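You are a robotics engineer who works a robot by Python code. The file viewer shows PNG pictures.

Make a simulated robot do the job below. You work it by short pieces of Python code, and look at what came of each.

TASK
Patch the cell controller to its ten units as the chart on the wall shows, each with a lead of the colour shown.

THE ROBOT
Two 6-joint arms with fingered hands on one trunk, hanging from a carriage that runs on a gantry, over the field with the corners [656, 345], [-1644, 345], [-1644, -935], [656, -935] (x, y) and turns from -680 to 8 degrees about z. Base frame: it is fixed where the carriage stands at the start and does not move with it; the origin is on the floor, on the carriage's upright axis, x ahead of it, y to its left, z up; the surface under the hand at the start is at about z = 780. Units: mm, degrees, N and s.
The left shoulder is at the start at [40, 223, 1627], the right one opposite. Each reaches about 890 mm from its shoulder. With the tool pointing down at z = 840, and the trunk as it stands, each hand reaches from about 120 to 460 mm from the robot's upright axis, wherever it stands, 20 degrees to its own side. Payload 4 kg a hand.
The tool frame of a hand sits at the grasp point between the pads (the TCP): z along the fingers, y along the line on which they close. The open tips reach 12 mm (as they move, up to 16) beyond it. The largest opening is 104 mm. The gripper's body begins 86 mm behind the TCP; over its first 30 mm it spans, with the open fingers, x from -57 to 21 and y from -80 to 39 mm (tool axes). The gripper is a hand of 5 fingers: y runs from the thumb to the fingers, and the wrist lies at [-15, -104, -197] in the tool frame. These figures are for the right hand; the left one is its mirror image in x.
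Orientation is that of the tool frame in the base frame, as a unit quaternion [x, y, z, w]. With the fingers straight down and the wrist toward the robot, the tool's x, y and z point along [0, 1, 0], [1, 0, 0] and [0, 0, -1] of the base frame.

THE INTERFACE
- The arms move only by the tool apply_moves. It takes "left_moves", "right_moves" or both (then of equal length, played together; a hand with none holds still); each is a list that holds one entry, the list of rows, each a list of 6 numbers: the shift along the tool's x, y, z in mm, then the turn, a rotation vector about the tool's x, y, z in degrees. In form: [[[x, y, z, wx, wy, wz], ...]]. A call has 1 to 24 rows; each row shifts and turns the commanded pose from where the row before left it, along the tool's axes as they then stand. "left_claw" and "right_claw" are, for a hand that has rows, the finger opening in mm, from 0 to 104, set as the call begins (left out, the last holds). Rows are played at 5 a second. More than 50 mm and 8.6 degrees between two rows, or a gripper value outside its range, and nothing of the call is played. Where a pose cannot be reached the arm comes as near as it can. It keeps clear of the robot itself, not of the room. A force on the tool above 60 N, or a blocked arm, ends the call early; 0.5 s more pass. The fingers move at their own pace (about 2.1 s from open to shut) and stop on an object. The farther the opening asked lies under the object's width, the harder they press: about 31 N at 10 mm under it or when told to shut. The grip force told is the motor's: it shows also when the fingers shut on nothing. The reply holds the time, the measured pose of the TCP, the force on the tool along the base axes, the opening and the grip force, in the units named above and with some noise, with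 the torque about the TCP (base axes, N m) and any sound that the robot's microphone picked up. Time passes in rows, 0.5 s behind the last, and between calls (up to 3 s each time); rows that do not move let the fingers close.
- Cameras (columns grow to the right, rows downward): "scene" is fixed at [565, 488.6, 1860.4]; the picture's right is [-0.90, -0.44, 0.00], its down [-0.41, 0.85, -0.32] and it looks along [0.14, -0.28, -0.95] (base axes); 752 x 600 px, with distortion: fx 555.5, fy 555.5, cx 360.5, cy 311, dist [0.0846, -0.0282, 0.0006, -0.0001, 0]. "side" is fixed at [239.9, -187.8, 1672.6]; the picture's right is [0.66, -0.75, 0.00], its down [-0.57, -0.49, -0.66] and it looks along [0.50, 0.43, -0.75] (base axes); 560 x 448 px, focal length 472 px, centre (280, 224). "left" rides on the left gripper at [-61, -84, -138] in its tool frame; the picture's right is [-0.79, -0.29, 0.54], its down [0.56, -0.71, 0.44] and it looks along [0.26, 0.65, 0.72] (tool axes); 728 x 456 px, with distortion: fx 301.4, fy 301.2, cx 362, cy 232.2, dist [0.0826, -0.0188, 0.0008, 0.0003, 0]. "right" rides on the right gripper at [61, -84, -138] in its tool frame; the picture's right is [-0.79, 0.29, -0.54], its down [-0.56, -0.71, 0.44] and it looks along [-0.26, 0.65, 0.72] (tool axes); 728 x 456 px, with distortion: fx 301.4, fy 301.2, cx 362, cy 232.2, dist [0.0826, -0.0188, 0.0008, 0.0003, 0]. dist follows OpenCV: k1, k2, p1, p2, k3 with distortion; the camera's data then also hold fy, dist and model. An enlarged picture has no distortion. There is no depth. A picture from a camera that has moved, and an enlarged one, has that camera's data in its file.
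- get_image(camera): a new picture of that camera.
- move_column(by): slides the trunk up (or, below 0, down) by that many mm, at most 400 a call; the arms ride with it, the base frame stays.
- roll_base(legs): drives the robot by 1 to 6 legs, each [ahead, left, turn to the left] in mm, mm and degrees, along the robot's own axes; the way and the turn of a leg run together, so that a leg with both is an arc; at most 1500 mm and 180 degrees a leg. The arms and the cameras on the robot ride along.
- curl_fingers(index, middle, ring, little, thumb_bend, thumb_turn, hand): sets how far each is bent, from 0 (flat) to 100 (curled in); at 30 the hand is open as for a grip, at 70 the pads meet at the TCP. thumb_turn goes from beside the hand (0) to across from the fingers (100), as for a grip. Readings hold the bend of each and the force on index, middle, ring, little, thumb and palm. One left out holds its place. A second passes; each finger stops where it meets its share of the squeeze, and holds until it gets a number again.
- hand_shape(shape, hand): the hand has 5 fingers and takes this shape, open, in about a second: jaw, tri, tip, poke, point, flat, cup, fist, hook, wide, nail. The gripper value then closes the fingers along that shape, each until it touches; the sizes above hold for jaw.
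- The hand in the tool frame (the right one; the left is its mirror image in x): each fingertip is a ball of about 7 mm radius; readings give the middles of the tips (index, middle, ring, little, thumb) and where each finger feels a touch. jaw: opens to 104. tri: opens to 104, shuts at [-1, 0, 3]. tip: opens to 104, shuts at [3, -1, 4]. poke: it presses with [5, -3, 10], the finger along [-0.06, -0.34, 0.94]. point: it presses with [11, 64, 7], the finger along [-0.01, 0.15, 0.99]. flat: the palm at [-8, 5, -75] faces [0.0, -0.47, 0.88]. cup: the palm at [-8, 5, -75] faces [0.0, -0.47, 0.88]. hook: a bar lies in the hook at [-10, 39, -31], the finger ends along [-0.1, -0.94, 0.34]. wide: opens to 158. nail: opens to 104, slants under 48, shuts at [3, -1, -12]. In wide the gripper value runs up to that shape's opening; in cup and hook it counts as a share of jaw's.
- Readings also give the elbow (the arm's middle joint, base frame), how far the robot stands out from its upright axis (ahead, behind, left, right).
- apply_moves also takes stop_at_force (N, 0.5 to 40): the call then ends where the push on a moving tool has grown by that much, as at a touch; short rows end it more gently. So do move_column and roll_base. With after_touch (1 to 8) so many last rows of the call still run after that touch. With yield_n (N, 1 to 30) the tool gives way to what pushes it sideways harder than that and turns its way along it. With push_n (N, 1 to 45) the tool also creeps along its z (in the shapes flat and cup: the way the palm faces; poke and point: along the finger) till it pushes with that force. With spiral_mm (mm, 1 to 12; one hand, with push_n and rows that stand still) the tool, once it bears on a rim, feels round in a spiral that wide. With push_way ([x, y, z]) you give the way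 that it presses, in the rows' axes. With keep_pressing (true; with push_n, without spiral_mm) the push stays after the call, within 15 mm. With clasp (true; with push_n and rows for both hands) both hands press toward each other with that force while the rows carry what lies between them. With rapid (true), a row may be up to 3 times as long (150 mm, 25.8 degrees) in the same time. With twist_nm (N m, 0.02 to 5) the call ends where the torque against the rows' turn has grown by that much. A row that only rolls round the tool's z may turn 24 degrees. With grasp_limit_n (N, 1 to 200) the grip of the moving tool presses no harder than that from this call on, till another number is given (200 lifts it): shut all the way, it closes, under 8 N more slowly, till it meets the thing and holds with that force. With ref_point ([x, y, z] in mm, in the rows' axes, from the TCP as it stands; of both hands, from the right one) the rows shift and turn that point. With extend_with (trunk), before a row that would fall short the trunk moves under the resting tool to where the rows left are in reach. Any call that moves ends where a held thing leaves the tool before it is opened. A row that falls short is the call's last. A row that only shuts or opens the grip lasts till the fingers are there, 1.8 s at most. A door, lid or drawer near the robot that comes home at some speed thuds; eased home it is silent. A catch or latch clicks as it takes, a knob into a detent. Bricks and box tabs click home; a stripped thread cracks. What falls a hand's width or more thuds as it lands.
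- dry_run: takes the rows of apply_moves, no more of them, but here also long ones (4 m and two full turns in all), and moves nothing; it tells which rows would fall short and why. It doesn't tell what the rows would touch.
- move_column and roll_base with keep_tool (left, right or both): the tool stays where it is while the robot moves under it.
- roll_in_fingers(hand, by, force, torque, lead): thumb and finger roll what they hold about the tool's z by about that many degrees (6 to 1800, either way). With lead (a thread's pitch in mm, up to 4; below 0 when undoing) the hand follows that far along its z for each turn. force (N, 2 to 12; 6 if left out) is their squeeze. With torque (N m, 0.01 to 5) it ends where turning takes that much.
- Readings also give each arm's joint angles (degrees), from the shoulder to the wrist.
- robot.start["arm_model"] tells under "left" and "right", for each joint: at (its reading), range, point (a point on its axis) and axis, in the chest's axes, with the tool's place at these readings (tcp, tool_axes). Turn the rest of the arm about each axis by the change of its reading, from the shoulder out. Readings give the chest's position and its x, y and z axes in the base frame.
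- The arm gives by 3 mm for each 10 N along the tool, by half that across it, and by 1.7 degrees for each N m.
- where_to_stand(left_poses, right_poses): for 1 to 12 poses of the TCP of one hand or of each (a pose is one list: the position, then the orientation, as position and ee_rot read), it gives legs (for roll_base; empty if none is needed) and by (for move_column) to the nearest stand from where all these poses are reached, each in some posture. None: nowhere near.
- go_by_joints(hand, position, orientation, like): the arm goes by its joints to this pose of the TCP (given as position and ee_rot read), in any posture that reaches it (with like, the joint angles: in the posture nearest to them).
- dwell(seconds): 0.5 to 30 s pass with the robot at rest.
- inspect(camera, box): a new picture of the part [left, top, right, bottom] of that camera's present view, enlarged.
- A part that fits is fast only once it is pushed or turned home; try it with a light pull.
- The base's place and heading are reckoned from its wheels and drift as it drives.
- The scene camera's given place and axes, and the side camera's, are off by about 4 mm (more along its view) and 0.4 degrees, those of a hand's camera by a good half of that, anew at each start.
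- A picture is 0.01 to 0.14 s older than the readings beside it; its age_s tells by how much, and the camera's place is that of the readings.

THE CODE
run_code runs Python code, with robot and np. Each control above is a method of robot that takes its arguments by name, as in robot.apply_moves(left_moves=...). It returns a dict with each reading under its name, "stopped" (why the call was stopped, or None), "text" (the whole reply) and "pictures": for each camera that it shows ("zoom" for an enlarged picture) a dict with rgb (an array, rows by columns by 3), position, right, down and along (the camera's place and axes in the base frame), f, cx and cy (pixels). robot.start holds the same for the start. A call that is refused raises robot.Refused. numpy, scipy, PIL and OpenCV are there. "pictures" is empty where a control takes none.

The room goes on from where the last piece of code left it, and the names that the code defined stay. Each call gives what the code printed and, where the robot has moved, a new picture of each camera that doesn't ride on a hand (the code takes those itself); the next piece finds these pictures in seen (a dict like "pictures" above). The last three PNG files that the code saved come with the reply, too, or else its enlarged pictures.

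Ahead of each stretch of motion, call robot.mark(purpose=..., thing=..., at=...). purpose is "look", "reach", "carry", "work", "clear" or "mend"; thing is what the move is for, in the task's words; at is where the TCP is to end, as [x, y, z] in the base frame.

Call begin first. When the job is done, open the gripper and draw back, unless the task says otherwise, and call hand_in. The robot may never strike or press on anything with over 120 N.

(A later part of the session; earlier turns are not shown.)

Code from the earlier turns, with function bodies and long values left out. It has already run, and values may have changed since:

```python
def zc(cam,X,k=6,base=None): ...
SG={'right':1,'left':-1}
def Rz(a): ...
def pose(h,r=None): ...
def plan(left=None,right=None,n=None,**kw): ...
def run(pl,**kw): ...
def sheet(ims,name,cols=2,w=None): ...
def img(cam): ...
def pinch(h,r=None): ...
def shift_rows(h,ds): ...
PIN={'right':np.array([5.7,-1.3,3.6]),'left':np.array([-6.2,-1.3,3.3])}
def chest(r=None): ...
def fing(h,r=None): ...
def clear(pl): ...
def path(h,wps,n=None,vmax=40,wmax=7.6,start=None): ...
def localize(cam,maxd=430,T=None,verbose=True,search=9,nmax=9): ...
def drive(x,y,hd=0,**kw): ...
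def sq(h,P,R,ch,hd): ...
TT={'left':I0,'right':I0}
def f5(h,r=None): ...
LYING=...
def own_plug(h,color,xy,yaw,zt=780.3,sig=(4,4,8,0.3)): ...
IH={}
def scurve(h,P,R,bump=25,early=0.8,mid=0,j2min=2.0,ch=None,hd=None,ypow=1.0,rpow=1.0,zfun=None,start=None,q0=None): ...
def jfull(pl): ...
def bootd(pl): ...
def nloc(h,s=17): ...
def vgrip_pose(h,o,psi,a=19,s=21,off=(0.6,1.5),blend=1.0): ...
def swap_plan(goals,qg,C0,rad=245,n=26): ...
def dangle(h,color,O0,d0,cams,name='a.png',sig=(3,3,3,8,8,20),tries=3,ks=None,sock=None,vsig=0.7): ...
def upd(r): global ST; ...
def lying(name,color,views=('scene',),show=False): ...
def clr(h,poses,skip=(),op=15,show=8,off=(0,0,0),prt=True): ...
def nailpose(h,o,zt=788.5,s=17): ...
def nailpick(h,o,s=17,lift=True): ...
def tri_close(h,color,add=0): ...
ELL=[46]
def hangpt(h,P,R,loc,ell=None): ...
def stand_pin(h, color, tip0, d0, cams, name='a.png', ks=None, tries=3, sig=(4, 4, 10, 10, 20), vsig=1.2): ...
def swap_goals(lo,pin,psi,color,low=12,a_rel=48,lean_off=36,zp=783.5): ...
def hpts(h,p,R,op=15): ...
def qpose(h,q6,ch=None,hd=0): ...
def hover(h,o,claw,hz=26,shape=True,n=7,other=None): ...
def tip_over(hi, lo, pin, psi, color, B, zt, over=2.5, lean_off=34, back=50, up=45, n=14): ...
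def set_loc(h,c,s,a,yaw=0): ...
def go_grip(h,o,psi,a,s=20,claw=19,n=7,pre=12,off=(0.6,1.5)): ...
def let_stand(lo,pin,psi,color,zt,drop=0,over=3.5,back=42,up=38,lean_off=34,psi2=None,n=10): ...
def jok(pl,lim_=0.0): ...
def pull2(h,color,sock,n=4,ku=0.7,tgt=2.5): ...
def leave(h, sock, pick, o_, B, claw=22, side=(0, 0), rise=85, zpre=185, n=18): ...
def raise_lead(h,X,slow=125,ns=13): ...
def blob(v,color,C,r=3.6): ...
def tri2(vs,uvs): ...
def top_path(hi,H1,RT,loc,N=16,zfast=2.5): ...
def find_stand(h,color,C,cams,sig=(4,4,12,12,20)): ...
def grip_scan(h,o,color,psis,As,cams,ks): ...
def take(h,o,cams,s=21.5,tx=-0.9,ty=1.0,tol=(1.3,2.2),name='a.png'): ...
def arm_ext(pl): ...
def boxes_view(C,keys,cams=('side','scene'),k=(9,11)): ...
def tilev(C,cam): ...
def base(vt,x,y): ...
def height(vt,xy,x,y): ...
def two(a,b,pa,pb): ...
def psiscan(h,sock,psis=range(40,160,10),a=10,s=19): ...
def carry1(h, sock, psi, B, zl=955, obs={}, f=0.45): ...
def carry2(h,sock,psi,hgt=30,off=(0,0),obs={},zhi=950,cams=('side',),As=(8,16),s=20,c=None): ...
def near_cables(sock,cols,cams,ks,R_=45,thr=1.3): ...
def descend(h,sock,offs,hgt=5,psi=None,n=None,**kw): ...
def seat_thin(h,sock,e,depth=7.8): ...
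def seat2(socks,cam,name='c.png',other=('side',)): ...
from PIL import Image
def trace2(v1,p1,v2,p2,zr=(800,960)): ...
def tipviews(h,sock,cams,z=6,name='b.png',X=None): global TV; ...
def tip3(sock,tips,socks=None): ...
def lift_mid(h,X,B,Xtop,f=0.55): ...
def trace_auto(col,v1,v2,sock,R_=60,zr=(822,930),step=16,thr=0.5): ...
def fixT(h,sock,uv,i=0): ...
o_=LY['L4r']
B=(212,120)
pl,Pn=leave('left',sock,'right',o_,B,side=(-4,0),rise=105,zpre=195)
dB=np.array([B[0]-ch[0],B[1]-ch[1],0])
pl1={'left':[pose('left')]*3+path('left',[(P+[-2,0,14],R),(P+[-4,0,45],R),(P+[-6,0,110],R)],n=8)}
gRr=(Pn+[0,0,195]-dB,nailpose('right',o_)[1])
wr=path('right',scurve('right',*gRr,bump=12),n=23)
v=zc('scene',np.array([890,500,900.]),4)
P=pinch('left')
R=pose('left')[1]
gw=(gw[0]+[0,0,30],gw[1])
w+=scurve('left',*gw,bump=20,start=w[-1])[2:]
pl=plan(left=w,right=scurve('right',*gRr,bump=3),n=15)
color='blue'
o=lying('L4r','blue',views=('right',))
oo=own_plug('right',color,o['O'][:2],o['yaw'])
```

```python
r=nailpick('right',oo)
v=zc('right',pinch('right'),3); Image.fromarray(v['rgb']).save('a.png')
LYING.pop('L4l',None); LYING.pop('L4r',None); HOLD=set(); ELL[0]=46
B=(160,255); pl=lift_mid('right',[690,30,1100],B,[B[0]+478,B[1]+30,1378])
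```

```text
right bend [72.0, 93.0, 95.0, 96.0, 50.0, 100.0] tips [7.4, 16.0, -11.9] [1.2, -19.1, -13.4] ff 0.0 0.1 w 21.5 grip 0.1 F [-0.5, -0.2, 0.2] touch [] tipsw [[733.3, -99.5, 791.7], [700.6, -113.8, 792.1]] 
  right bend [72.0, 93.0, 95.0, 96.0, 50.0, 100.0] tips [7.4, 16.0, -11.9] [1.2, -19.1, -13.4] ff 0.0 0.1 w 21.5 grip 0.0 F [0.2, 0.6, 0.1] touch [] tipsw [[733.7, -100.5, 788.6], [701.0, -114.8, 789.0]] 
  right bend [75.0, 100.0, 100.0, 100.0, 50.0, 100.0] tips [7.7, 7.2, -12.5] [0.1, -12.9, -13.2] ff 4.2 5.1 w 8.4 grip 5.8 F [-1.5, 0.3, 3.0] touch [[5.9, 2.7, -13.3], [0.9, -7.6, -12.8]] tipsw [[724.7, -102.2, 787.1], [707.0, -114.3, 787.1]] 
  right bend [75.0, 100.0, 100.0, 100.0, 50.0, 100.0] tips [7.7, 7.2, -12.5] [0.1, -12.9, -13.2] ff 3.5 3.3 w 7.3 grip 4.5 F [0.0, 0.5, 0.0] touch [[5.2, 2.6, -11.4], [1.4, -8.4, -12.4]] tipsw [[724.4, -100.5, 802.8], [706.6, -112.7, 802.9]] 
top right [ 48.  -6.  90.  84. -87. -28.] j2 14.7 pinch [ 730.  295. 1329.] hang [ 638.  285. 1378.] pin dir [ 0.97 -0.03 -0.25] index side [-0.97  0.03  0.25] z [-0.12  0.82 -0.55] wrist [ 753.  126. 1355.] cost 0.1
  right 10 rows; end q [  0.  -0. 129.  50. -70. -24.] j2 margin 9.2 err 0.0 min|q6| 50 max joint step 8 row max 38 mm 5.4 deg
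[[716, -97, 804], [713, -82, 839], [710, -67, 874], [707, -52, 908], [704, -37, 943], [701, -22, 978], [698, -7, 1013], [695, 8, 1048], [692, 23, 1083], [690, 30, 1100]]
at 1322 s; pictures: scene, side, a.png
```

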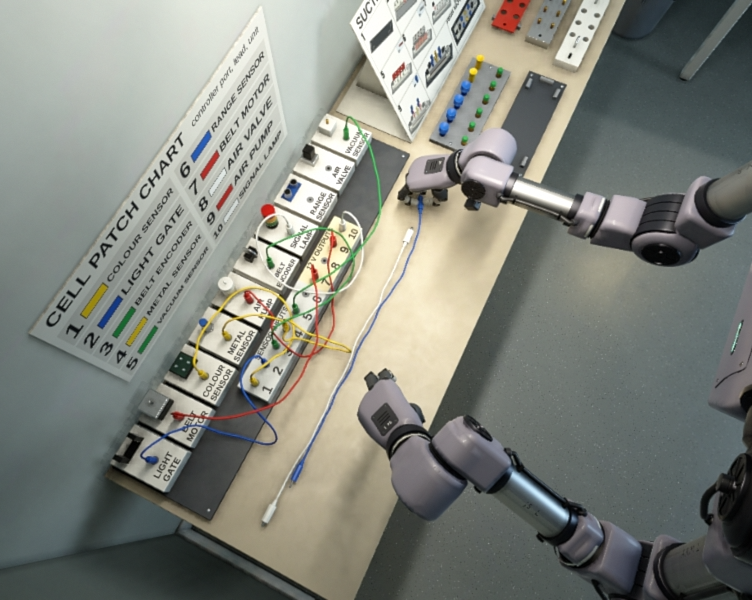

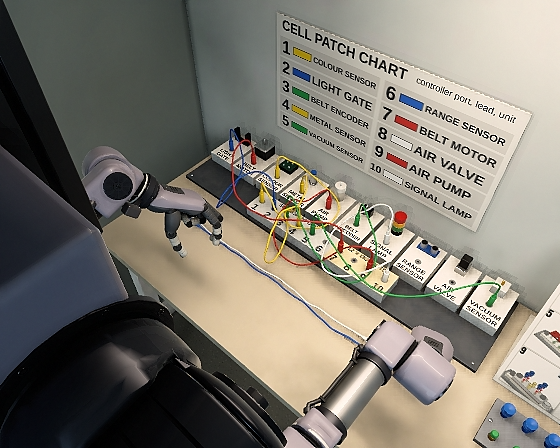

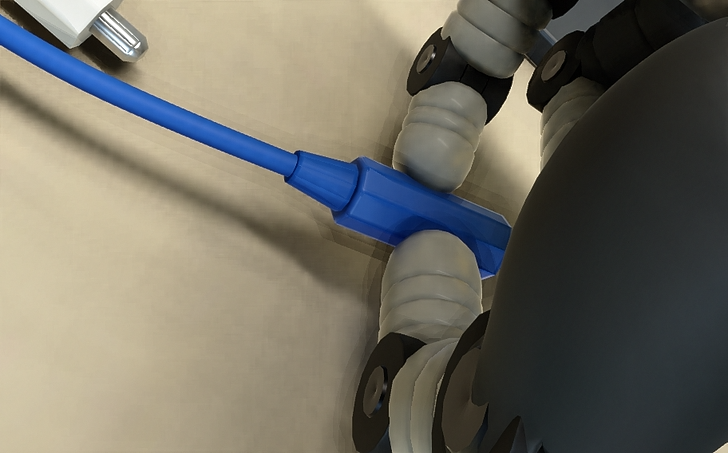

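```python
B=(160,218)
robot.mark(purpose='carry',thing='blue lead: stand the far plug upright',at=[638.,248.,1386.])
if jok(pl):
    r=run(pl); fing('right')
    if min(r['right_finger forces'][0],r['right_finger forces'][4])>1.5:
        r=drive(*B); fing('right')
        if not r['stopped']:
            ch=chest()[0]; raise_lead('right',[ch[0]+475,ch[1]+35,1386],slow=120,ns=16)
```

```text
right bend [75.0, 100.0, 100.0, 100.0, 50.0, 100.0] tips [7.0, 8.0, -10.6] [1.0, -11.9, -13.7] ff 3.7 3.8 w 4.9 grip 4.7 F [-0.7, 0.3, 0.1] touch [[4.1, 2.8, -8.6], [3.2, -7.0, -9.2]] tipsw [[689.1, 26.4, 1118.4], [679.1, 11.7, 1107.2]] 
  right bend [75.0, 100.0, 100.0, 100.0, 50.0, 100.0] tips [7.0, 8.0, -10.6] [1.0, -11.9, -13.7] ff 3.8 3.8 w 4.9 grip 5.1 F [0.9, -0.1, 0.9] touch [[3.8, 2.7, -7.7], [3.2, -7.3, -8.9]] tipsw [[638.4, 127.9, 1116.5], [628.4, 113.2, 1105.2]] 
top right [ 48.  -7.  90.  84. -86. -27.] j2 13.9 pinch [ 727.  265. 1337.] hang [ 635.  253. 1386.] pin dir [ 0.97 -0.01 -0.25] index side [-0.97  0.01  0.25] z [-0.13  0.83 -0.54] wrist [ 752.   96. 1360.] cost 0.1
  right 23 rows; end q [ 48.  -7.  90.  84. -86. -27.] j2 margin 10.2 err 0.0 min|q6| 71 max joint step 10 row max 34 mm 7.2 deg
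  right bend [75.0, 100.0, 100.0, 100.0, 50.0, 100.0] tips [6.8, 6.2, -12.8] [-0.3, -13.5, -13.2] ff 3.8 4.4 w 5.7 grip 4.8 F [0.4, -1.1, -1.0] touch [[3.2, 3.5, -7.7], [2.6, -8.1, -8.9]] tipsw [[729.3, 257.0, 1353.4], [731.8, 245.6, 1336.0]] 
hang [ 635.   255.  1387.3]
at 1331 s; pictures: scene, side
```

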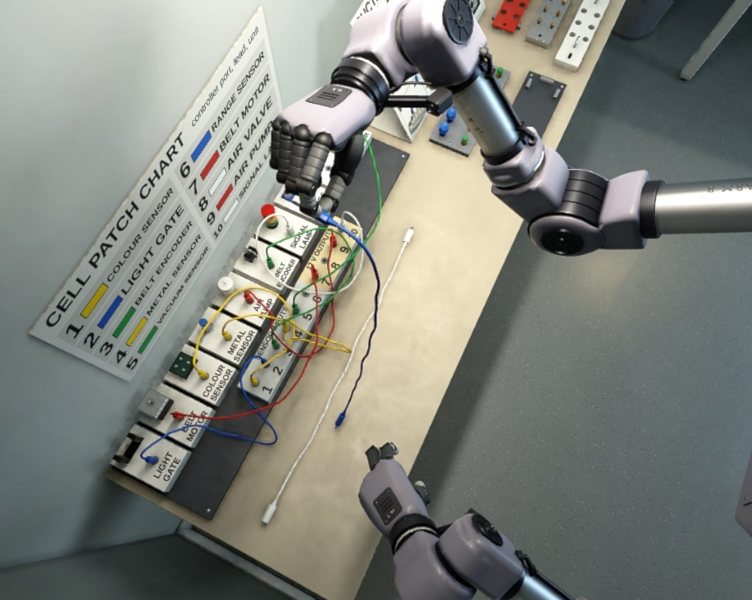

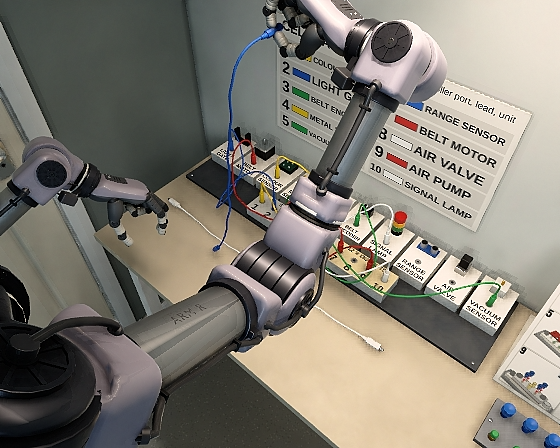

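```python
TT['left']=localize('left',T=TT['left']) or TT['left']
X=find_stand('left',color,[662,360,800],['scene','side'])
o=stand_pin('left',color,X[:2]+[3,16],[0.1,0.6,-0.8],['left','scene','side'],sig=(4,4,14,14,20),tries=4); print(chest())
Bt=o['tip']-o['A'][:,0]*54; H=hangpt('right',pinch('right'),pose('right')[1],nloc('right')); print(Bt.round(0),np.linalg.norm(H-Bt))
```

```text
left 4 marks, residual med 0.02 max 0.05 panel-odom at pinch [-0.02 -0.49  2.28] rot [0.11 0.12 0.  ]
blob [660.6 376.9 806.2] res 0.1
blue pin at [665.  394.2 780.4] dir [ 0.11  0.57 -0.82] tilt 35 sd [0.5 0.5 0.5 0.7] [(21, 64), (43, 62), (21, 31)] shift [ 0.1  1.1  0.  -0.7 -0.1]
   in tool: at tips level [-125.5  169.4] s 249.3 a 54 yaw -7
(array([ 160.2,  218.7, 1392. ]), 0.06302533204418151)
[659. 364. 824.] 573.6712860697268
at 1332 s; pictures: a.png
```

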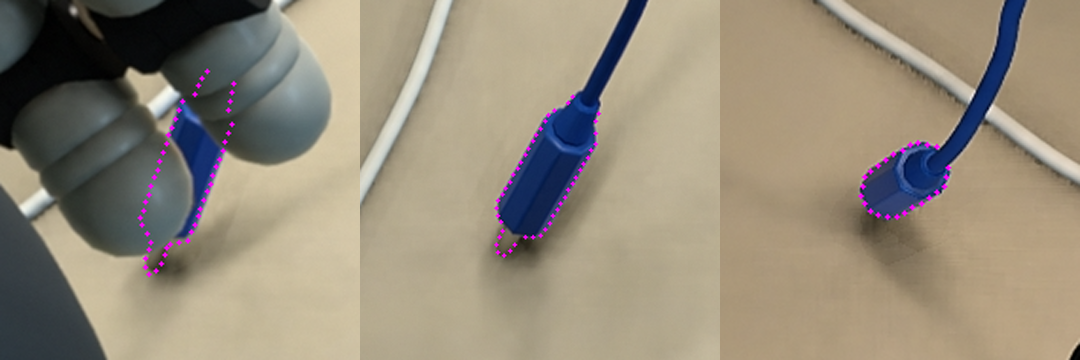

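```python
robot.mark(purpose='carry',thing='blue lead: stand the far plug upright',at=[float(v) for v in pose('right')[0]+[-10,0,15]])
w_=np.geomspace(3,0.6,10); w_/=w_.sum()
r=upd(robot.apply_moves(right_moves=shift_rows('right',[np.array([-10,0,15.])*k for k in w_]))); fing('right')
X=find_stand('left',color,[650,320,805],['scene','left'])
o=stand_pin('left',color,X[:2]+[3,10],[0.1,0.35,-0.9],['left','scene','side'],sig=(4,4,14,14,20),tries=4)
Bt=o['tip']-o['A'][:,0]*54; H=hangpt('right',pinch('right'),pose('right')[1],nloc('right')); print(Bt.round(0),H.round(0),np.linalg.norm(H-Bt))
```

```text
right bend [75.0, 100.0, 100.0, 100.0, 50.0, 100.0] tips [6.8, 6.2, -12.8] [0.5, -12.8, -12.6] ff 4.2 4.4 w 5.5 grip 4.8 F [-0.5, -0.1, 0.0] touch [[4.8, 2.9, -7.5], [0.9, -9.0, -9.8]] tipsw [[720.1, 256.4, 1368.0], [721.9, 245.9, 1351.0]] 
blob [652.  344.2 821.7] res 4.2
blue pin at [657.9 356.1 780.5] dir [ 0.11  0.39 -0.91] tilt 24 sd [0.4 0.4 0.4 0.6] [(31, 59), (40, 49), (18, 31)] shift [ 0.2  0.7  0.1 -0.7 -0.4]
   in tool: at tips level [-103.4  158.1] s 212.4 a 43 yaw -4
[652. 335. 830.] [ 626.  254. 1402.] 578.2616981689819
at 1335 s; pictures: scene, side, a.png
```

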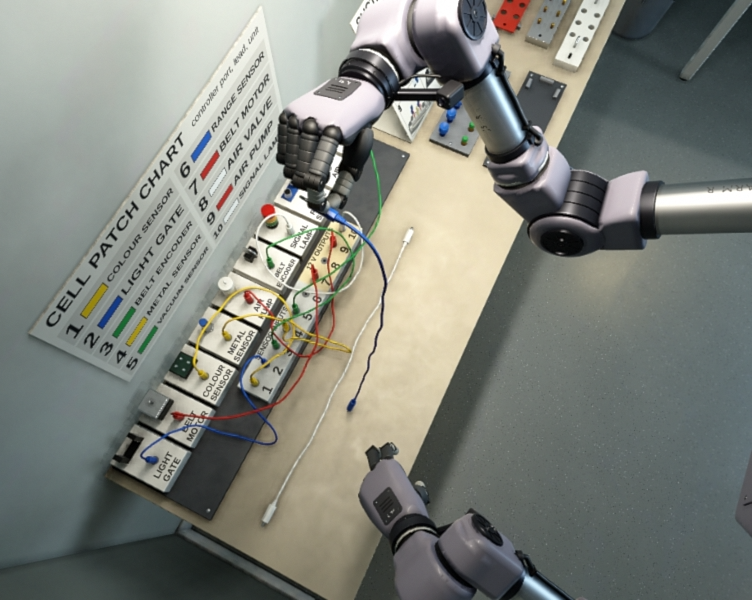

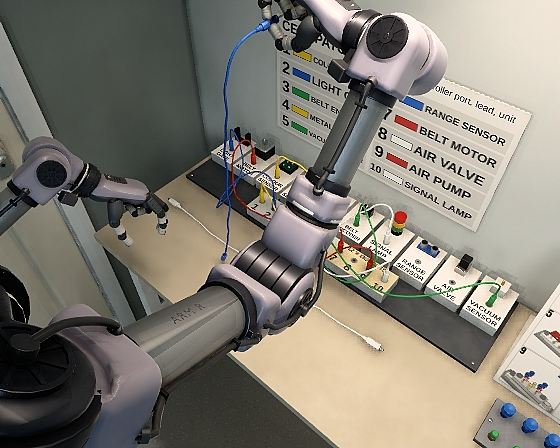

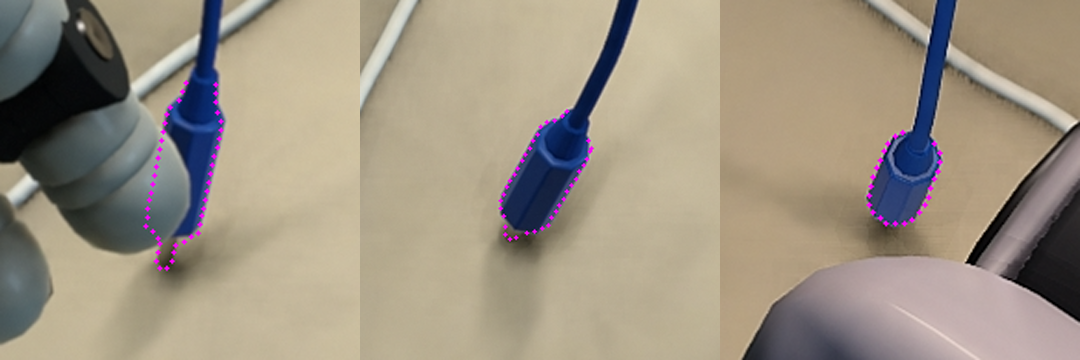

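```python
for pin_ in ([658,356],[650,325]):
    pl,oo=tip_over('right','left',pin_,115,color,None,1411); print(jok(pl))
```

```text
left 14 rows; end q [ 17.  10.  73.  51. -67. -27.] j2 margin 21.2 err 0.0 min|q6| 67 max joint step 6 row max 15 mm 0.8 deg
  right 14 rows; end q [ 60. -21.  68.  71. -79. -36.] j2 margin -0.5 err 0.0 min|q6| 79 max joint step 3 row max 11 mm 0.0 deg
   left clear: >10
  taker at grip [ 12   3  76  45 -64 -26] e0 j14
  hand to cable [131, 118, 107, 95, 85, 75, 66, 58, 52, 48, 45, 44, 44, 44]
  ** path not reachable
False
  left 14 rows; end q [ 15.   6.  77.  47. -67. -24.] j2 margin 17.4 err 0.0 min|q6| 67 max joint step 5 row max 15 mm 0.8 deg
  right 14 rows; end q [ 57. -19.  75.  73. -82. -33.] j2 margin 2.0 err 0.0 min|q6| 82 max joint step 2 row max 8 mm 0.0 deg
   left clear: >10
  taker at grip [ 10  -1  78  40 -64 -25] e0 j10
  hand to cable [139, 127, 116, 105, 95, 85, 76, 67, 60, 54, 50, 47, 45, 44]
True
at 1335 s; pictures: none, as the robot has not moved
```

```python
pl,oo=tip_over('right','left',o['tip'],115,color,None,1410,lean_off=30)
def turn_top(pl,hi,deg,loc):
    N=len(pl[hi]); out=[]
    for i,(p,R) in enumerate(pl[hi]):
        H=hangpt(hi,p+R@PIN[hi],R,loc); R2=Rz(deg*(i+1)/N)@R; P2=H-hangpt(hi,np.zeros(3),R2,loc); out.append((P2-R2@PIN[hi],R2))
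    pl[hi]=out
turn_top(pl,'right',-8,nloc('right')); jfull(pl)
robot.mark(purpose='reach',thing='standing plug of the blue lead',at=[float(v) for v in pl['left'][-1][0]])
if jok(pl):
    r=run(pl,left_claw=24); fing('right')
    TT['left']=localize('left',T=TT['left']) or TT['left']
    o=stand_pin('left',color,o['tip'][:2],[-0.05,-0.2,-1],['left','scene','side'],sig=(5,5,16,16,20),tries=5)
    Bt=o['tip']-o['A'][:,0]*54; H=hangpt('right',pinch('right'),pose('right')[1],nloc('right')); print(Bt.round(0),H.round(0),np.linalg.norm(H-Bt))
```

```text
left 14 rows; end q [ 17.  10.  73.  52. -67. -27.] j2 margin 21.2 err 0.0 min|q6| 67 max joint step 6 row max 15 mm 0.8 deg
  right 14 rows; end q [ 59. -21.  69.  71. -79. -35.] j2 margin -0.3 err 0.0 min|q6| 79 max joint step 2 row max 11 mm 0.0 deg
   left clear: >10
  taker at grip [ 12   3  76  45 -64 -26] e0 j14
  hand to cable [131, 118, 107, 96, 85, 76, 67, 59, 53, 49, 46, 46, 46, 46]
  left 14 rows; end q [ 17.  10.  73.  52. -67. -27.] j2 margin 21.2 err 0.0 min|q6| 67 max joint step 6 row max 15 mm 0.8 deg
  right 14 rows; end q [ 53. -23.  81.  62. -77. -30.] j2 margin -2.3 err 0.4 min|q6| 77 max joint step 2 row max 10 mm 0.6 deg
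  ** path not reachable
at 1335 s; pictures: none, as the robot has not moved
```

```python
pl,oo=tip_over('right','left',o['tip'],115,color,None,1410,lean_off=30)
turn_top(pl,'right',7,nloc('right')); jfull(pl)
if jok(pl):
    r=run(pl,left_claw=24); fing('right')
    TT['left']=localize('left',T=TT['left']) or TT['left']
    o=stand_pin('left',color,o['tip'][:2],[-0.05,-0.2,-1],['left','scene','side'],sig=(5,5,16,16,20),tries=5)
    Bt=o['tip']-o['A'][:,0]*54; H=hangpt('right',pinch('right'),pose('right')[1],nloc('right')); print(Bt.round(0),H.round(0),np.linalg.norm(H-Bt))
```

```text
left 14 rows; end q [ 17.  10.  73.  52. -67. -27.] j2 margin 21.2 err 0.0 min|q6| 67 max joint step 6 row max 15 mm 0.8 deg
  right 14 rows; end q [ 59. -21.  69.  71. -79. -35.] j2 margin -0.3 err 0.0 min|q6| 79 max joint step 2 row max 11 mm 0.0 deg
   left clear: >10
  taker at grip [ 12   3  76  45 -64 -26] e0 j14
  hand to cable [131, 118, 107, 96, 85, 76, 67, 59, 53, 49, 46, 46, 46, 46]
  left 14 rows; end q [ 17.  10.  73.  52. -67. -27.] j2 margin 21.2 err 0.0 min|q6| 67 max joint step 6 row max 15 mm 0.8 deg
  right 14 rows; end q [ 66. -20.  56.  79. -82. -42.] j2 margin 0.9 err 0.0 min|q6| 82 max joint step 4 row max 11 mm 0.5 deg
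  right bend [75.0, 100.0, 100.0, 100.0, 50.0, 100.0] tips [6.8, 6.2, -12.8] [0.5, -12.8, -12.6] ff 4.2 4.6 w 5.5 grip 4.9 F [-0.3, 0.7, -1.0] touch [[4.5, 3.6, -7.1], [2.0, -7.7, -9.4]] tipsw [[761.6, 397.3, 1376.7], [764.9, 387.2, 1359.7]] 
left 6 marks, residual med 0.11 max 0.52 panel-odom at pinch [2.18 0.11 0.03] rot [-0.24 -0.2  -0.43]
blue pin at [659.5 356.9 780.3] dir [-0.04 -0.17 -0.99] tilt 10 sd [0.2 0.3 0.4 0.4] [(43, 77), (14, 36), (4, 57)] shift [-0.   2.4 -1.  -0.7 -0.3]
   in tool: at tips level [-65.9  -1.1] s 76.8 a 19 yaw -1
[662. 366. 833.] [ 668.  384. 1410.] 577.1636288556485
at 1339 s; pictures: scene, side, a.png
```

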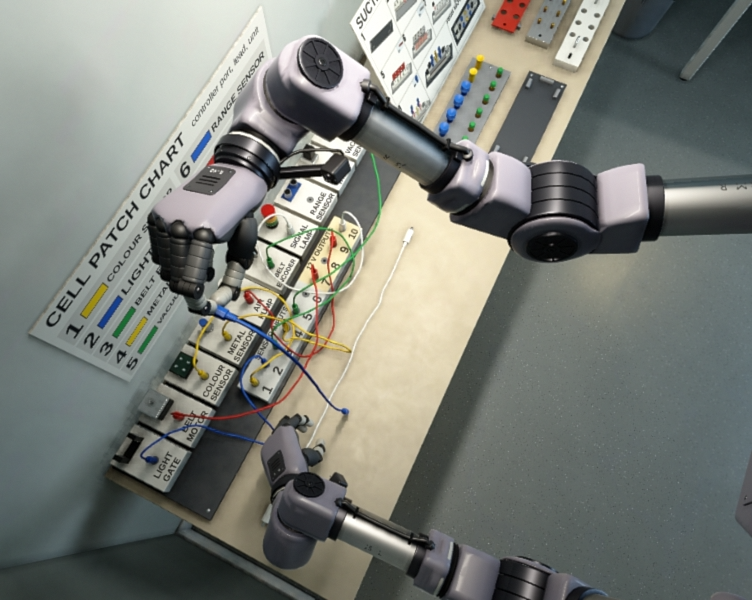

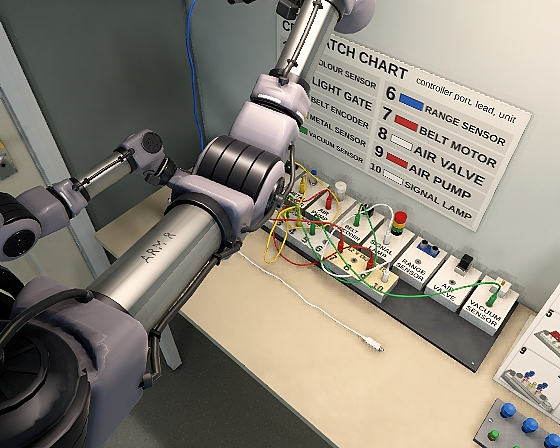

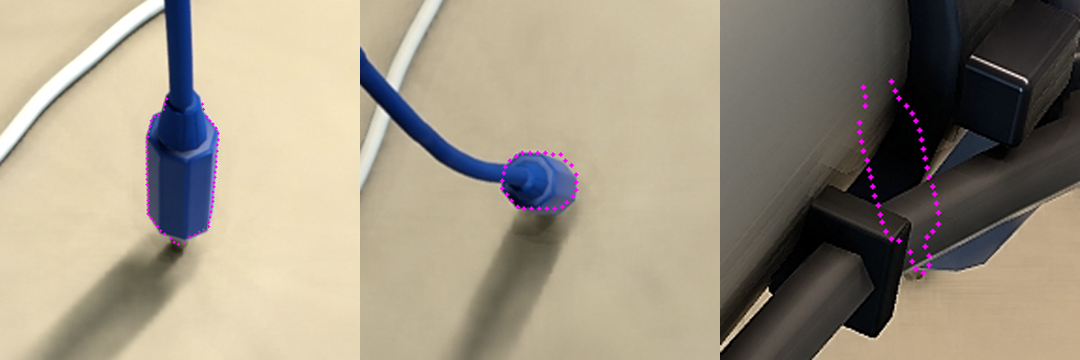

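```python
T0=(np.eye(3),np.array([0,-0.5,2.0]))
TT['left']=localize('left',maxd=400,T=T0) or T0
o=stand_pin('left',color,[658,356],o['A'][:,0],['left','scene'],sig=(2,2,5,5,20))
grip_scan('left',o,color,[105,115,125],[8,11,14],['left','scene'],[1.5,5])
```

```text
left 5 marks, residual med 0.03 max 0.03 panel-odom at pinch [ 0.1  -1.29  2.03] rot [ 0.05  0.05 -0.05]
blue pin at [657.9 354.9 780.4] dir [-0.05 -0.15 -0.99] tilt 9 sd [0.2 0.3 0.4 0.5] [(41, 78), (15, 36)] shift [0.1 0.3 0.7]
   in tool: at tips level [-66.6   0.2] s 78.8 a 19 yaw -1
cable [[661, 363, 834], [662, 367, 851], [663, 369, 861], [664, 370, 870], [666, 372, 886], [667, 374, 899], [668, 374, 911], [668, 376, 922], [669, 377, 931], [670, 377, 940], [670, 378, 951], [673, 382, 1070]]
105  | a8 palm(11,7) j6 e0 table/itip 28 | a11 palm(15,7) j8 e0 table/itip 28 | a14 palm(20,7) j9 e0 table/itip 29
115  | a8 palm(10,7) j9 e0 table/ttip 28 | a11 palm(15,7) j10 e0 table/ttip 28 | a14 palm(19,7) j11 e0 table/ttip 28
125  | a8 palm(9,7) j11 e0 table/ttip 27 | a11 palm(14,7) j12 e0 table/ttip 28 | a14 palm(19,7) j13 e0 table/ttip 28
at 1339 s; pictures: a.png
```

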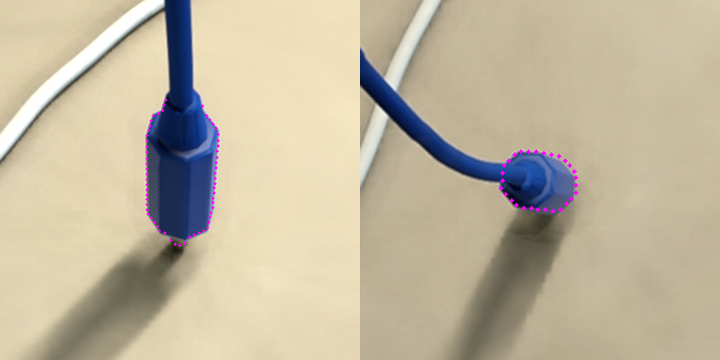

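```python
r=go_grip('left',o,115,13,s=21,claw=19,n=8,pre=14,off=(1.2,1.2))
TT['left']=localize('left',maxd=430,T=TT['left']) or TT['left']
o=stand_pin('left',color,o['tip'][:2],o['A'][:,0],['left','scene'],sig=(2,2,6,6,20))
```

```text
left 8 rows; end q [  9.  -0.  81.  37. -63. -26.] j2 margin 11.0 err 0.0 min|q6| 63 max joint step 3 row max 11 mm 1.1 deg
   left clear: >12
  left t 1340.9 w 18.4 ff [0.0, 0.0, 0.1, 0.0, 0.0, 0.0] F [-0.3, -0.7, -0.2] grip pt [660.4 362.9 812.8] []
left 4 marks, residual med 0.00 max 0.01 panel-odom at pinch [ 0.47 -0.65  1.74] rot [ 0.04  0.08 -0.04]
blue pin at [659.7 355.5 780.3] dir [-0.02 -0.14 -0.99] tilt 8 sd [0.5 0.2 2.4 0.6] [(35, 86), (17, 33)] shift [0.  0.5 0.5]
   in tool: at tips level [ 0.4 -0.4] s 21.3 a 14 yaw -0
at 1341 s; pictures: scene, side, a.png
```

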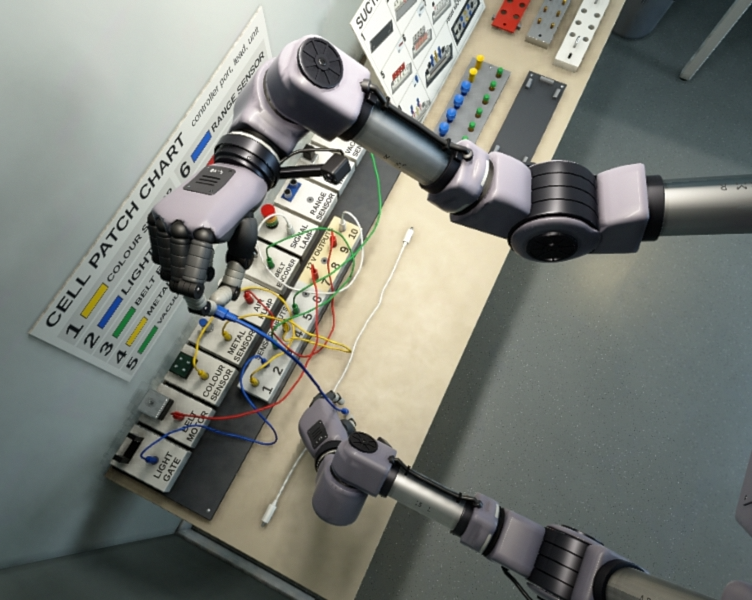

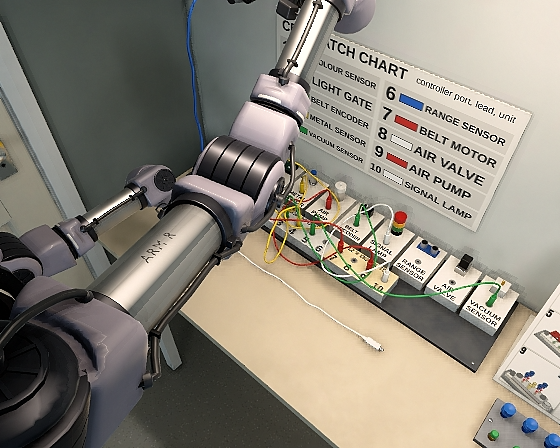

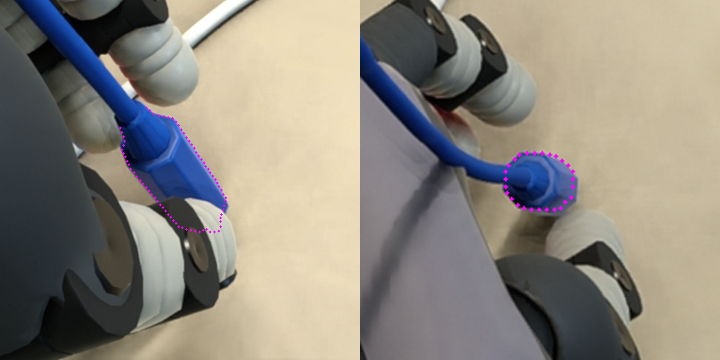

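```python
tri_close('left',color); o=stand_pin('left',color,o['tip'][:2],o['A'][:,0],['left','scene'],sig=(2,2,6,6,20))
set_loc('left',(0.8,1.5),21.3,13,yaw=-3); IH['right']=dict(loc=nloc('right'),T=TT['right']); HOLD={'left'}
ch=chest()[0]; pin=[ch[0]+465,ch[1]-58]
G,QG=swap_goals('right',pin,130,color,a_rel=44,low=22,zp=789,lean_off=32)
pl=swap_plan(G,QG,[ch[0]+490,ch[1]+25,1095],rad=240); jfull(pl); print(bootd(pl),jok(pl)); clear(pl); arm_ext(pl); clr('left',pl['left'],op=10,show=30); clr('right',pl['right'],op=10,show=30)
```

```text
left t 1342.2 w 5.6 ff [3.0, 3.0, 0.0, 0.0, 6.0, 0.1] F [-0.7, -0.6, 0.3] grip pt [660.2 362.7 812.6] []
   tips [[-6.4, 10.2, 2.3], [9.9, 7.2, 4.2], [0.4, -9.5, 2.3]] touch [[-3.1, 5.9, 2.4], [5.9, 3.6, 5.5], [1.1, -4.6, 3.3]] tq [-0.02, 0.0, 0.02]
blue pin at [659.5 354.2 780.6] dir [-0.13 -0.18 -0.97] tilt 13 sd [0.4 0.1 0.6 0.2] [(42, 104), (19, 39)] shift [0.3 0.9 1. ]
   in tool: at tips level [2.2 3. ] s 20.7 a 10 yaw -5
right [ 17  -4  61  54 -74 -37] e0 j7
top left [  43.  -17.   76.  119.  -95. -140.] j2 2.7 pinch [ 665.   80. 1366.] hang [ 646.  137. 1372.] pin dir [ 0.26 -0.76  0.59] index side [-0.29 -0.46 -0.84] z [ 0.12 -0.89  0.45] wrist [ 720.  227. 1292.] cost 2.1
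  left 30 rows; end q [  43.  -17.   76.  119.  -95. -140.] j2 margin 2.7 err 0.0 min|q6| 64 max joint step 8 row max 37 mm 7.6 deg
  right 30 rows; end q [ 17.  -4.  61.  54. -74. -37.] j2 margin 1.2 err 0.0 min|q6| 74 max joint step 10 row max 34 mm 6.4 deg
  boot to boot [540, 523, 508, 494, 483, 473, 464, 456, 450, 444, 440, 436, 434, 433, 432, 433, 435, 438, 443, 450, 457, 466, 476, 486, 497, 508, 520, 530, 541, 547]
546.7631220449141 True
  left lowest 819 lowest over panel 9999 max x 788 y 73..644
  right lowest 786 lowest over panel 1342 max x 842 y -187..413
  hands apart 297; pinch distance max 582
   left arm y 227..675 x max 746
   right arm y -171..228 x max 800
   left clear: >30
   right clear: table/lPIP 6 @29
at 1342 s; pictures: scene, side, a.png
```

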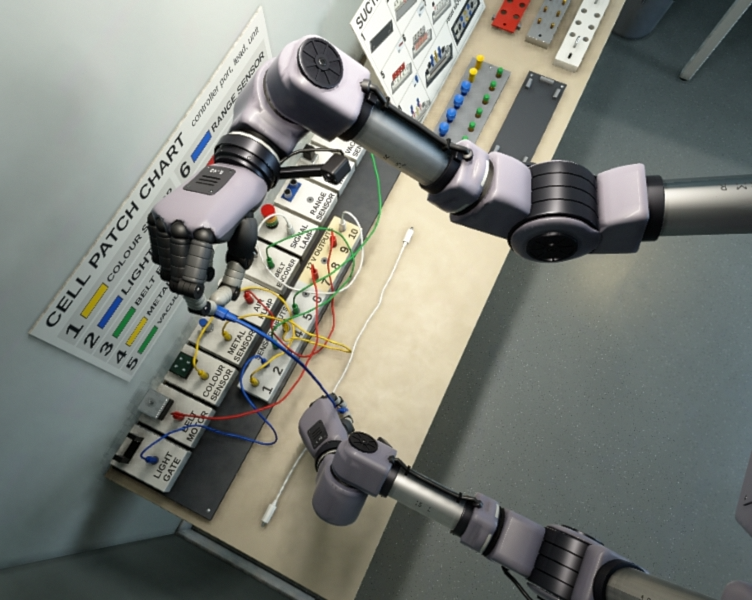

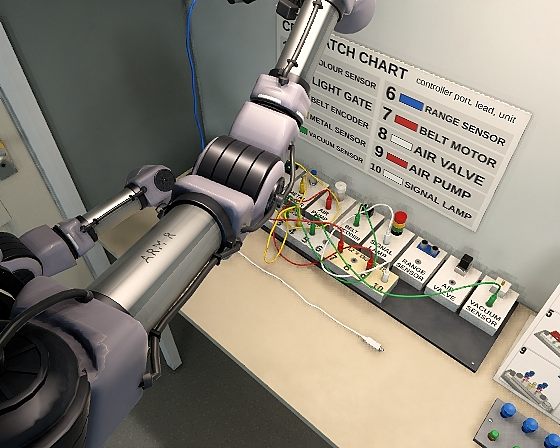

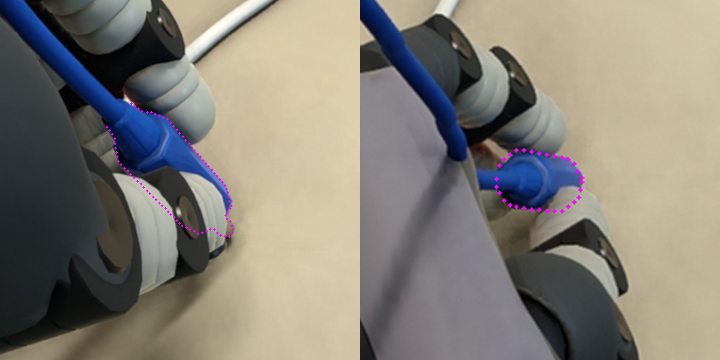

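```python
robot.mark(purpose='carry',thing='blue lead: stand the first plug upright for a new grip',at=[float(v) for v in pl['right'][-1][0]])
r=run(pl); fing('right'); f5('left')
TT['right']=localize('right',maxd=450,T=TT['right']) or TT['right']
p,R=pose('right'); O,A=IH['right']['loc']; Ow=TT['right'][0]@(p+R@O)+TT['right'][1]; dw=R@A[:,0]
o=dangle('right',color,Ow,dw,['right','side'],sig=(3,3,3,15,15,20),tries=5,ks=dict(right=4)); print('tip',o['tip'].round(1))
```

```text
right bend [75.0, 100.0, 100.0, 100.0, 50.0, 100.0] tips [5.8, 7.1, -12.5] [1.6, -13.2, -12.8] ff 5.8 6.0 w 4.4 grip 5.0 F [0.3, -1.0, 0.1] touch [[3.1, 2.2, -6.4], [0.2, -7.9, -8.9]] tipsw [[616.8, 184.8, 812.6], [603.0, 169.6, 809.3]] 
  left t 1349.9 w 5.8 ff [3.7, 4.0, 0.0, 0.0, 6.0, 0.0] F [-0.6, -0.2, -1.6] grip pt [ 668.    84.5 1371.6] []
right 11 marks, residual med 0.04 max 0.10 panel-odom at pinch [-0.49  2.08 -0.79] rot [0.06 0.02 0.03]
blue front [617.4 174.4 796.3] dir [ 0.57 -0.38 -0.72] tilt 43.5 sd [0.2 0.4 0.5 0.1 1.4] [(94, 197), (39, 61)] shift [0.2 0.2] 
   in tool: at tips level [-189.5   33. ] s -180.7 a 86 yaw 11
tip [625.4 169.1 786.1]
at 1350 s; pictures: scene, side, a.png
```

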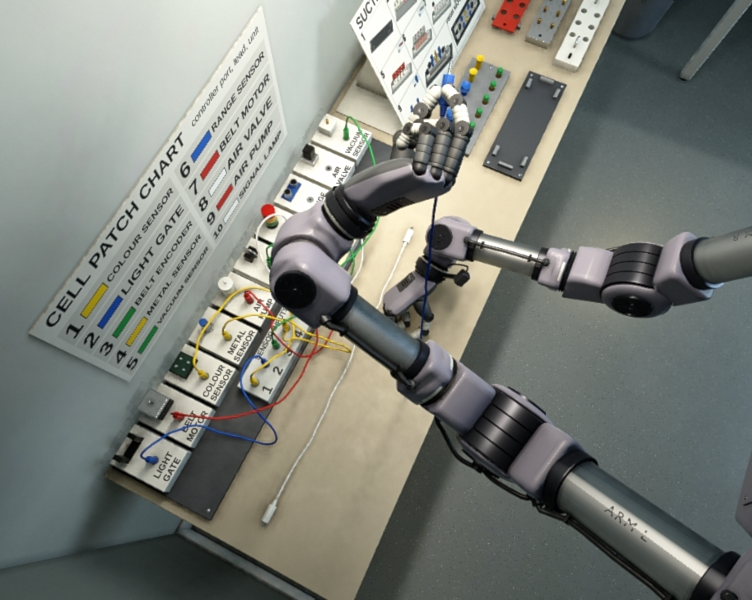

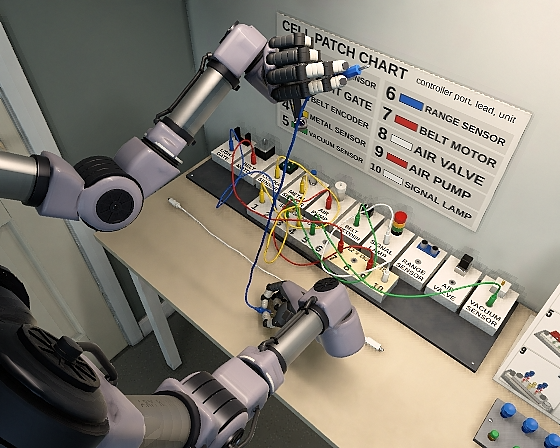

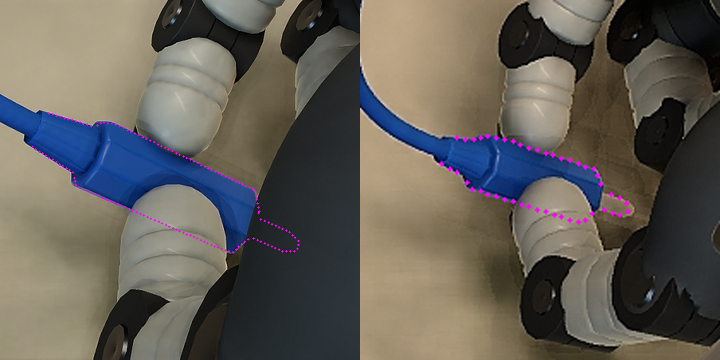

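```python
pin=o['tip'][:2].copy()+[-6,2]
robot.mark(purpose='carry',thing='blue lead: stand the first plug upright for a new grip',at=[float(pin[0]),float(pin[1]),815.])
oo=let_stand('right',pin,130,color,1385,drop=5,psi2=122,lean_off=36)
print(hangpt('left',pinch('left'),pose('left')[1],IH['left']['loc']).round(1))
TT['right']=localize('right',maxd=450,T=TT['right']) or TT['right']
X=find_stand('right',color,np.r_[pin,805],['side','right'])
o=stand_pin('right',color,X[:2]+[0,6],[-0.05,0.2,-1],['right','side'],sig=(5,5,16,16,20),tries=5)
```

```text
right bend [75.0, 100.0, 100.0, 100.0, 50.0, 100.0] tips [5.8, 7.1, -12.5] [1.6, -13.2, -12.8] ff 6.0 5.7 w 4.4 grip 4.6 F [0.2, -0.2, 0.5] touch [[3.1, 2.5, -6.6], [-0.2, -7.7, -8.5]] tipsw [[617.0, 183.8, 808.0], [603.3, 168.7, 804.7]] 
  right 10 rows; end q [ 12.  -2.  80.  40. -72. -28.] j2 margin 7.9 err 0.0 min|q6| 72 max joint step 4 row max 13 mm 2.5 deg
  left 10 rows; end q [  42.  -18.   81.  118.  -94. -137.] j2 margin 2.1 err 0.0 min|q6| 94 max joint step 1 row max 3 mm 0.0 deg
   right clear: table/lPIP 6 @0
  left t 1356.2 w 5.6 ff [4.0, 3.6, 0.0, 0.0, 5.8, 0.0] F [-0.6, 0.4, -0.6] grip pt [ 657.8   86.6 1388.5] []
[ 637.2  139.4 1386.6]
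right 6 marks, residual med 0.02 max 0.03 panel-odom at pinch [-0.76  1.42 -0.14] rot [ 0.12  0.02 -0.11]
blob [629.8 143.5 812.7] res 1.0
blue pin at [635.6 145.5 780.3] dir [ 0.17  0.06 -0.98] tilt 10 sd [0.1 0.3 0.2 0.4] [(57, 71), (21, 34)] shift [-0.   0.5  0. ]
   in tool: at tips level [ 41.8 -11.1] s 59.7 a 30 yaw 9
at 1357 s; pictures: scene, side, a.png
```

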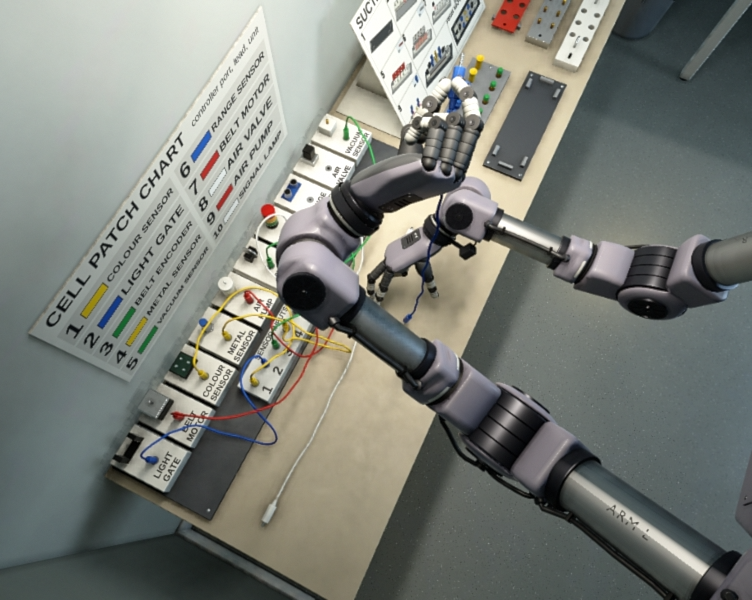

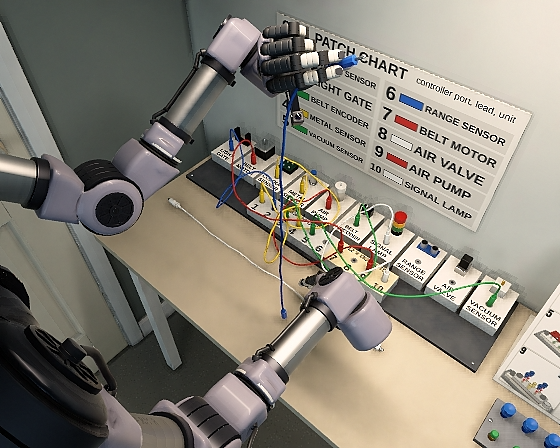

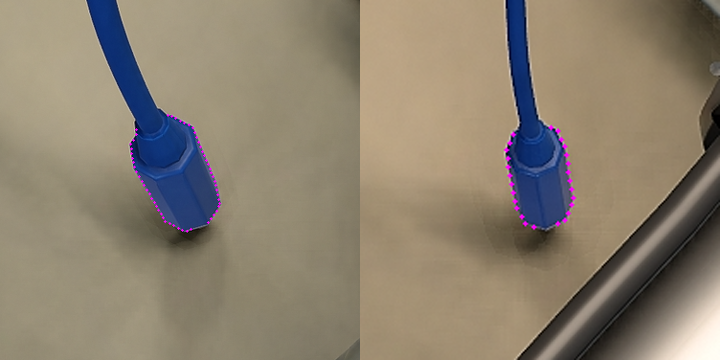

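```python
grip_scan('right',o,color,[100,115,130,145],[10,14],['side','right','scene'],[4,1.5,5])
P,R,u=vgrip_pose('right',o,130,a=12,s=21); print(sq('right',P,R,*chest())); print(hpts('right',P-R@PIN['right'],R,16).round(0)[[15,16,17,18,19]])
```

```text
cable [[627, 142, 833], [624, 142, 849], [622, 141, 867], [622, 142, 881], [622, 143, 894], [621, 143, 909], [622, 143, 922], [622, 143, 934], [621, 143, 951], [618, 143, 967], [613, 142, 1087]]
100  | a10 palm(18,10) j-8 e0 table/ttip 26 | a14 palm(25,11) j-6 e0 table/ttip 26
115  | a10 palm(17,12) j-4 e0 table/ttip 25 | a14 palm(23,12) j-1 e0 table/ttip 26
130  | a10 palm(14,12) j0 e0 table/ttip 25 | a14 palm(21,12) j2 e0 table/ttip 26
145  | a10 palm(12,12) j3 e0 table/ttip 26 | a14 palm(19,12) j4 e0 table/ttip 26
[  2 -10  89  30 -61 -49] e0 j1
[[629.  56. 916.]
 [584.  98. 924.]
 [510.  96. 951.]
 [562.  33. 963.]
 [550.  18. 987.]]
at 1357 s; pictures: 8365_zoom.png, 8367_zoom.png, 8369_zoom.png
```

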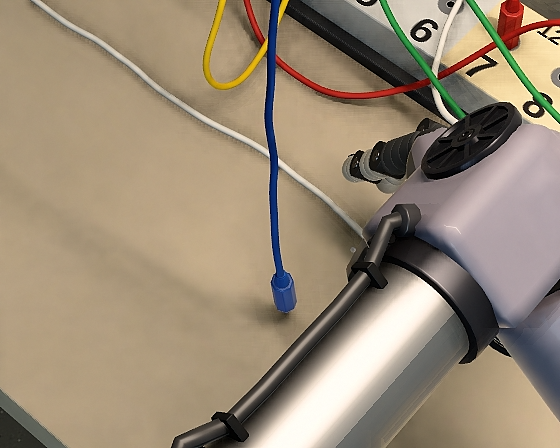

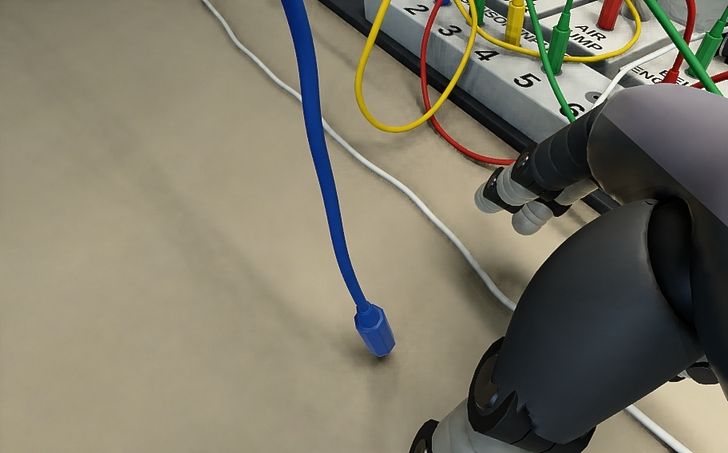

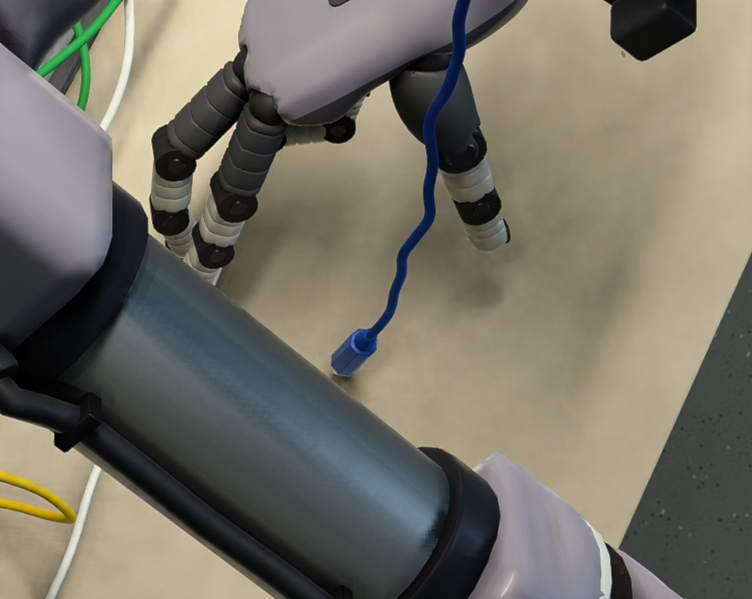

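```python
r=go_grip('right',o,136,14,s=21,claw=19,n=10,pre=16,off=(1.2,1.5))
TT['right']=localize('right',maxd=450,T=TT['right']) or TT['right']
o=stand_pin('right',color,o['tip'][:2],o['A'][:,0],['right','scene'],sig=(2,2,7,7,20))
```

```text
right 10 rows; end q [  4.  -8.  86.  35. -66. -53.] j2 margin 3.1 err 0.0 min|q6| 66 max joint step 3 row max 12 mm 3.2 deg
   right clear: >12
  right t 1359.5 w 19.0 ff [0.0, 0.0, 0.0, 0.0, 0.0, 0.1] F [0.1, 0.3, 0.4] grip pt [633.1 140.7 815.6] []
right 3 marks, residual med 0.04 max 0.07 panel-odom at pinch [-0.25  1.33  0.25] rot [ 0.02 -0.02 -0.02]
blue pin at [636.7 145.3 780.4] dir [ 0.16  0.03 -0.99] tilt 9 sd [0.4 0.2 0.8 0.7] [(47, 98), (9, 36)] shift [0.1 0.8 0.2]
   in tool: at tips level [ 0.9 -0. ] s 22.4 a 15 yaw -4
at 1360 s; pictures: scene, side, a.png
```

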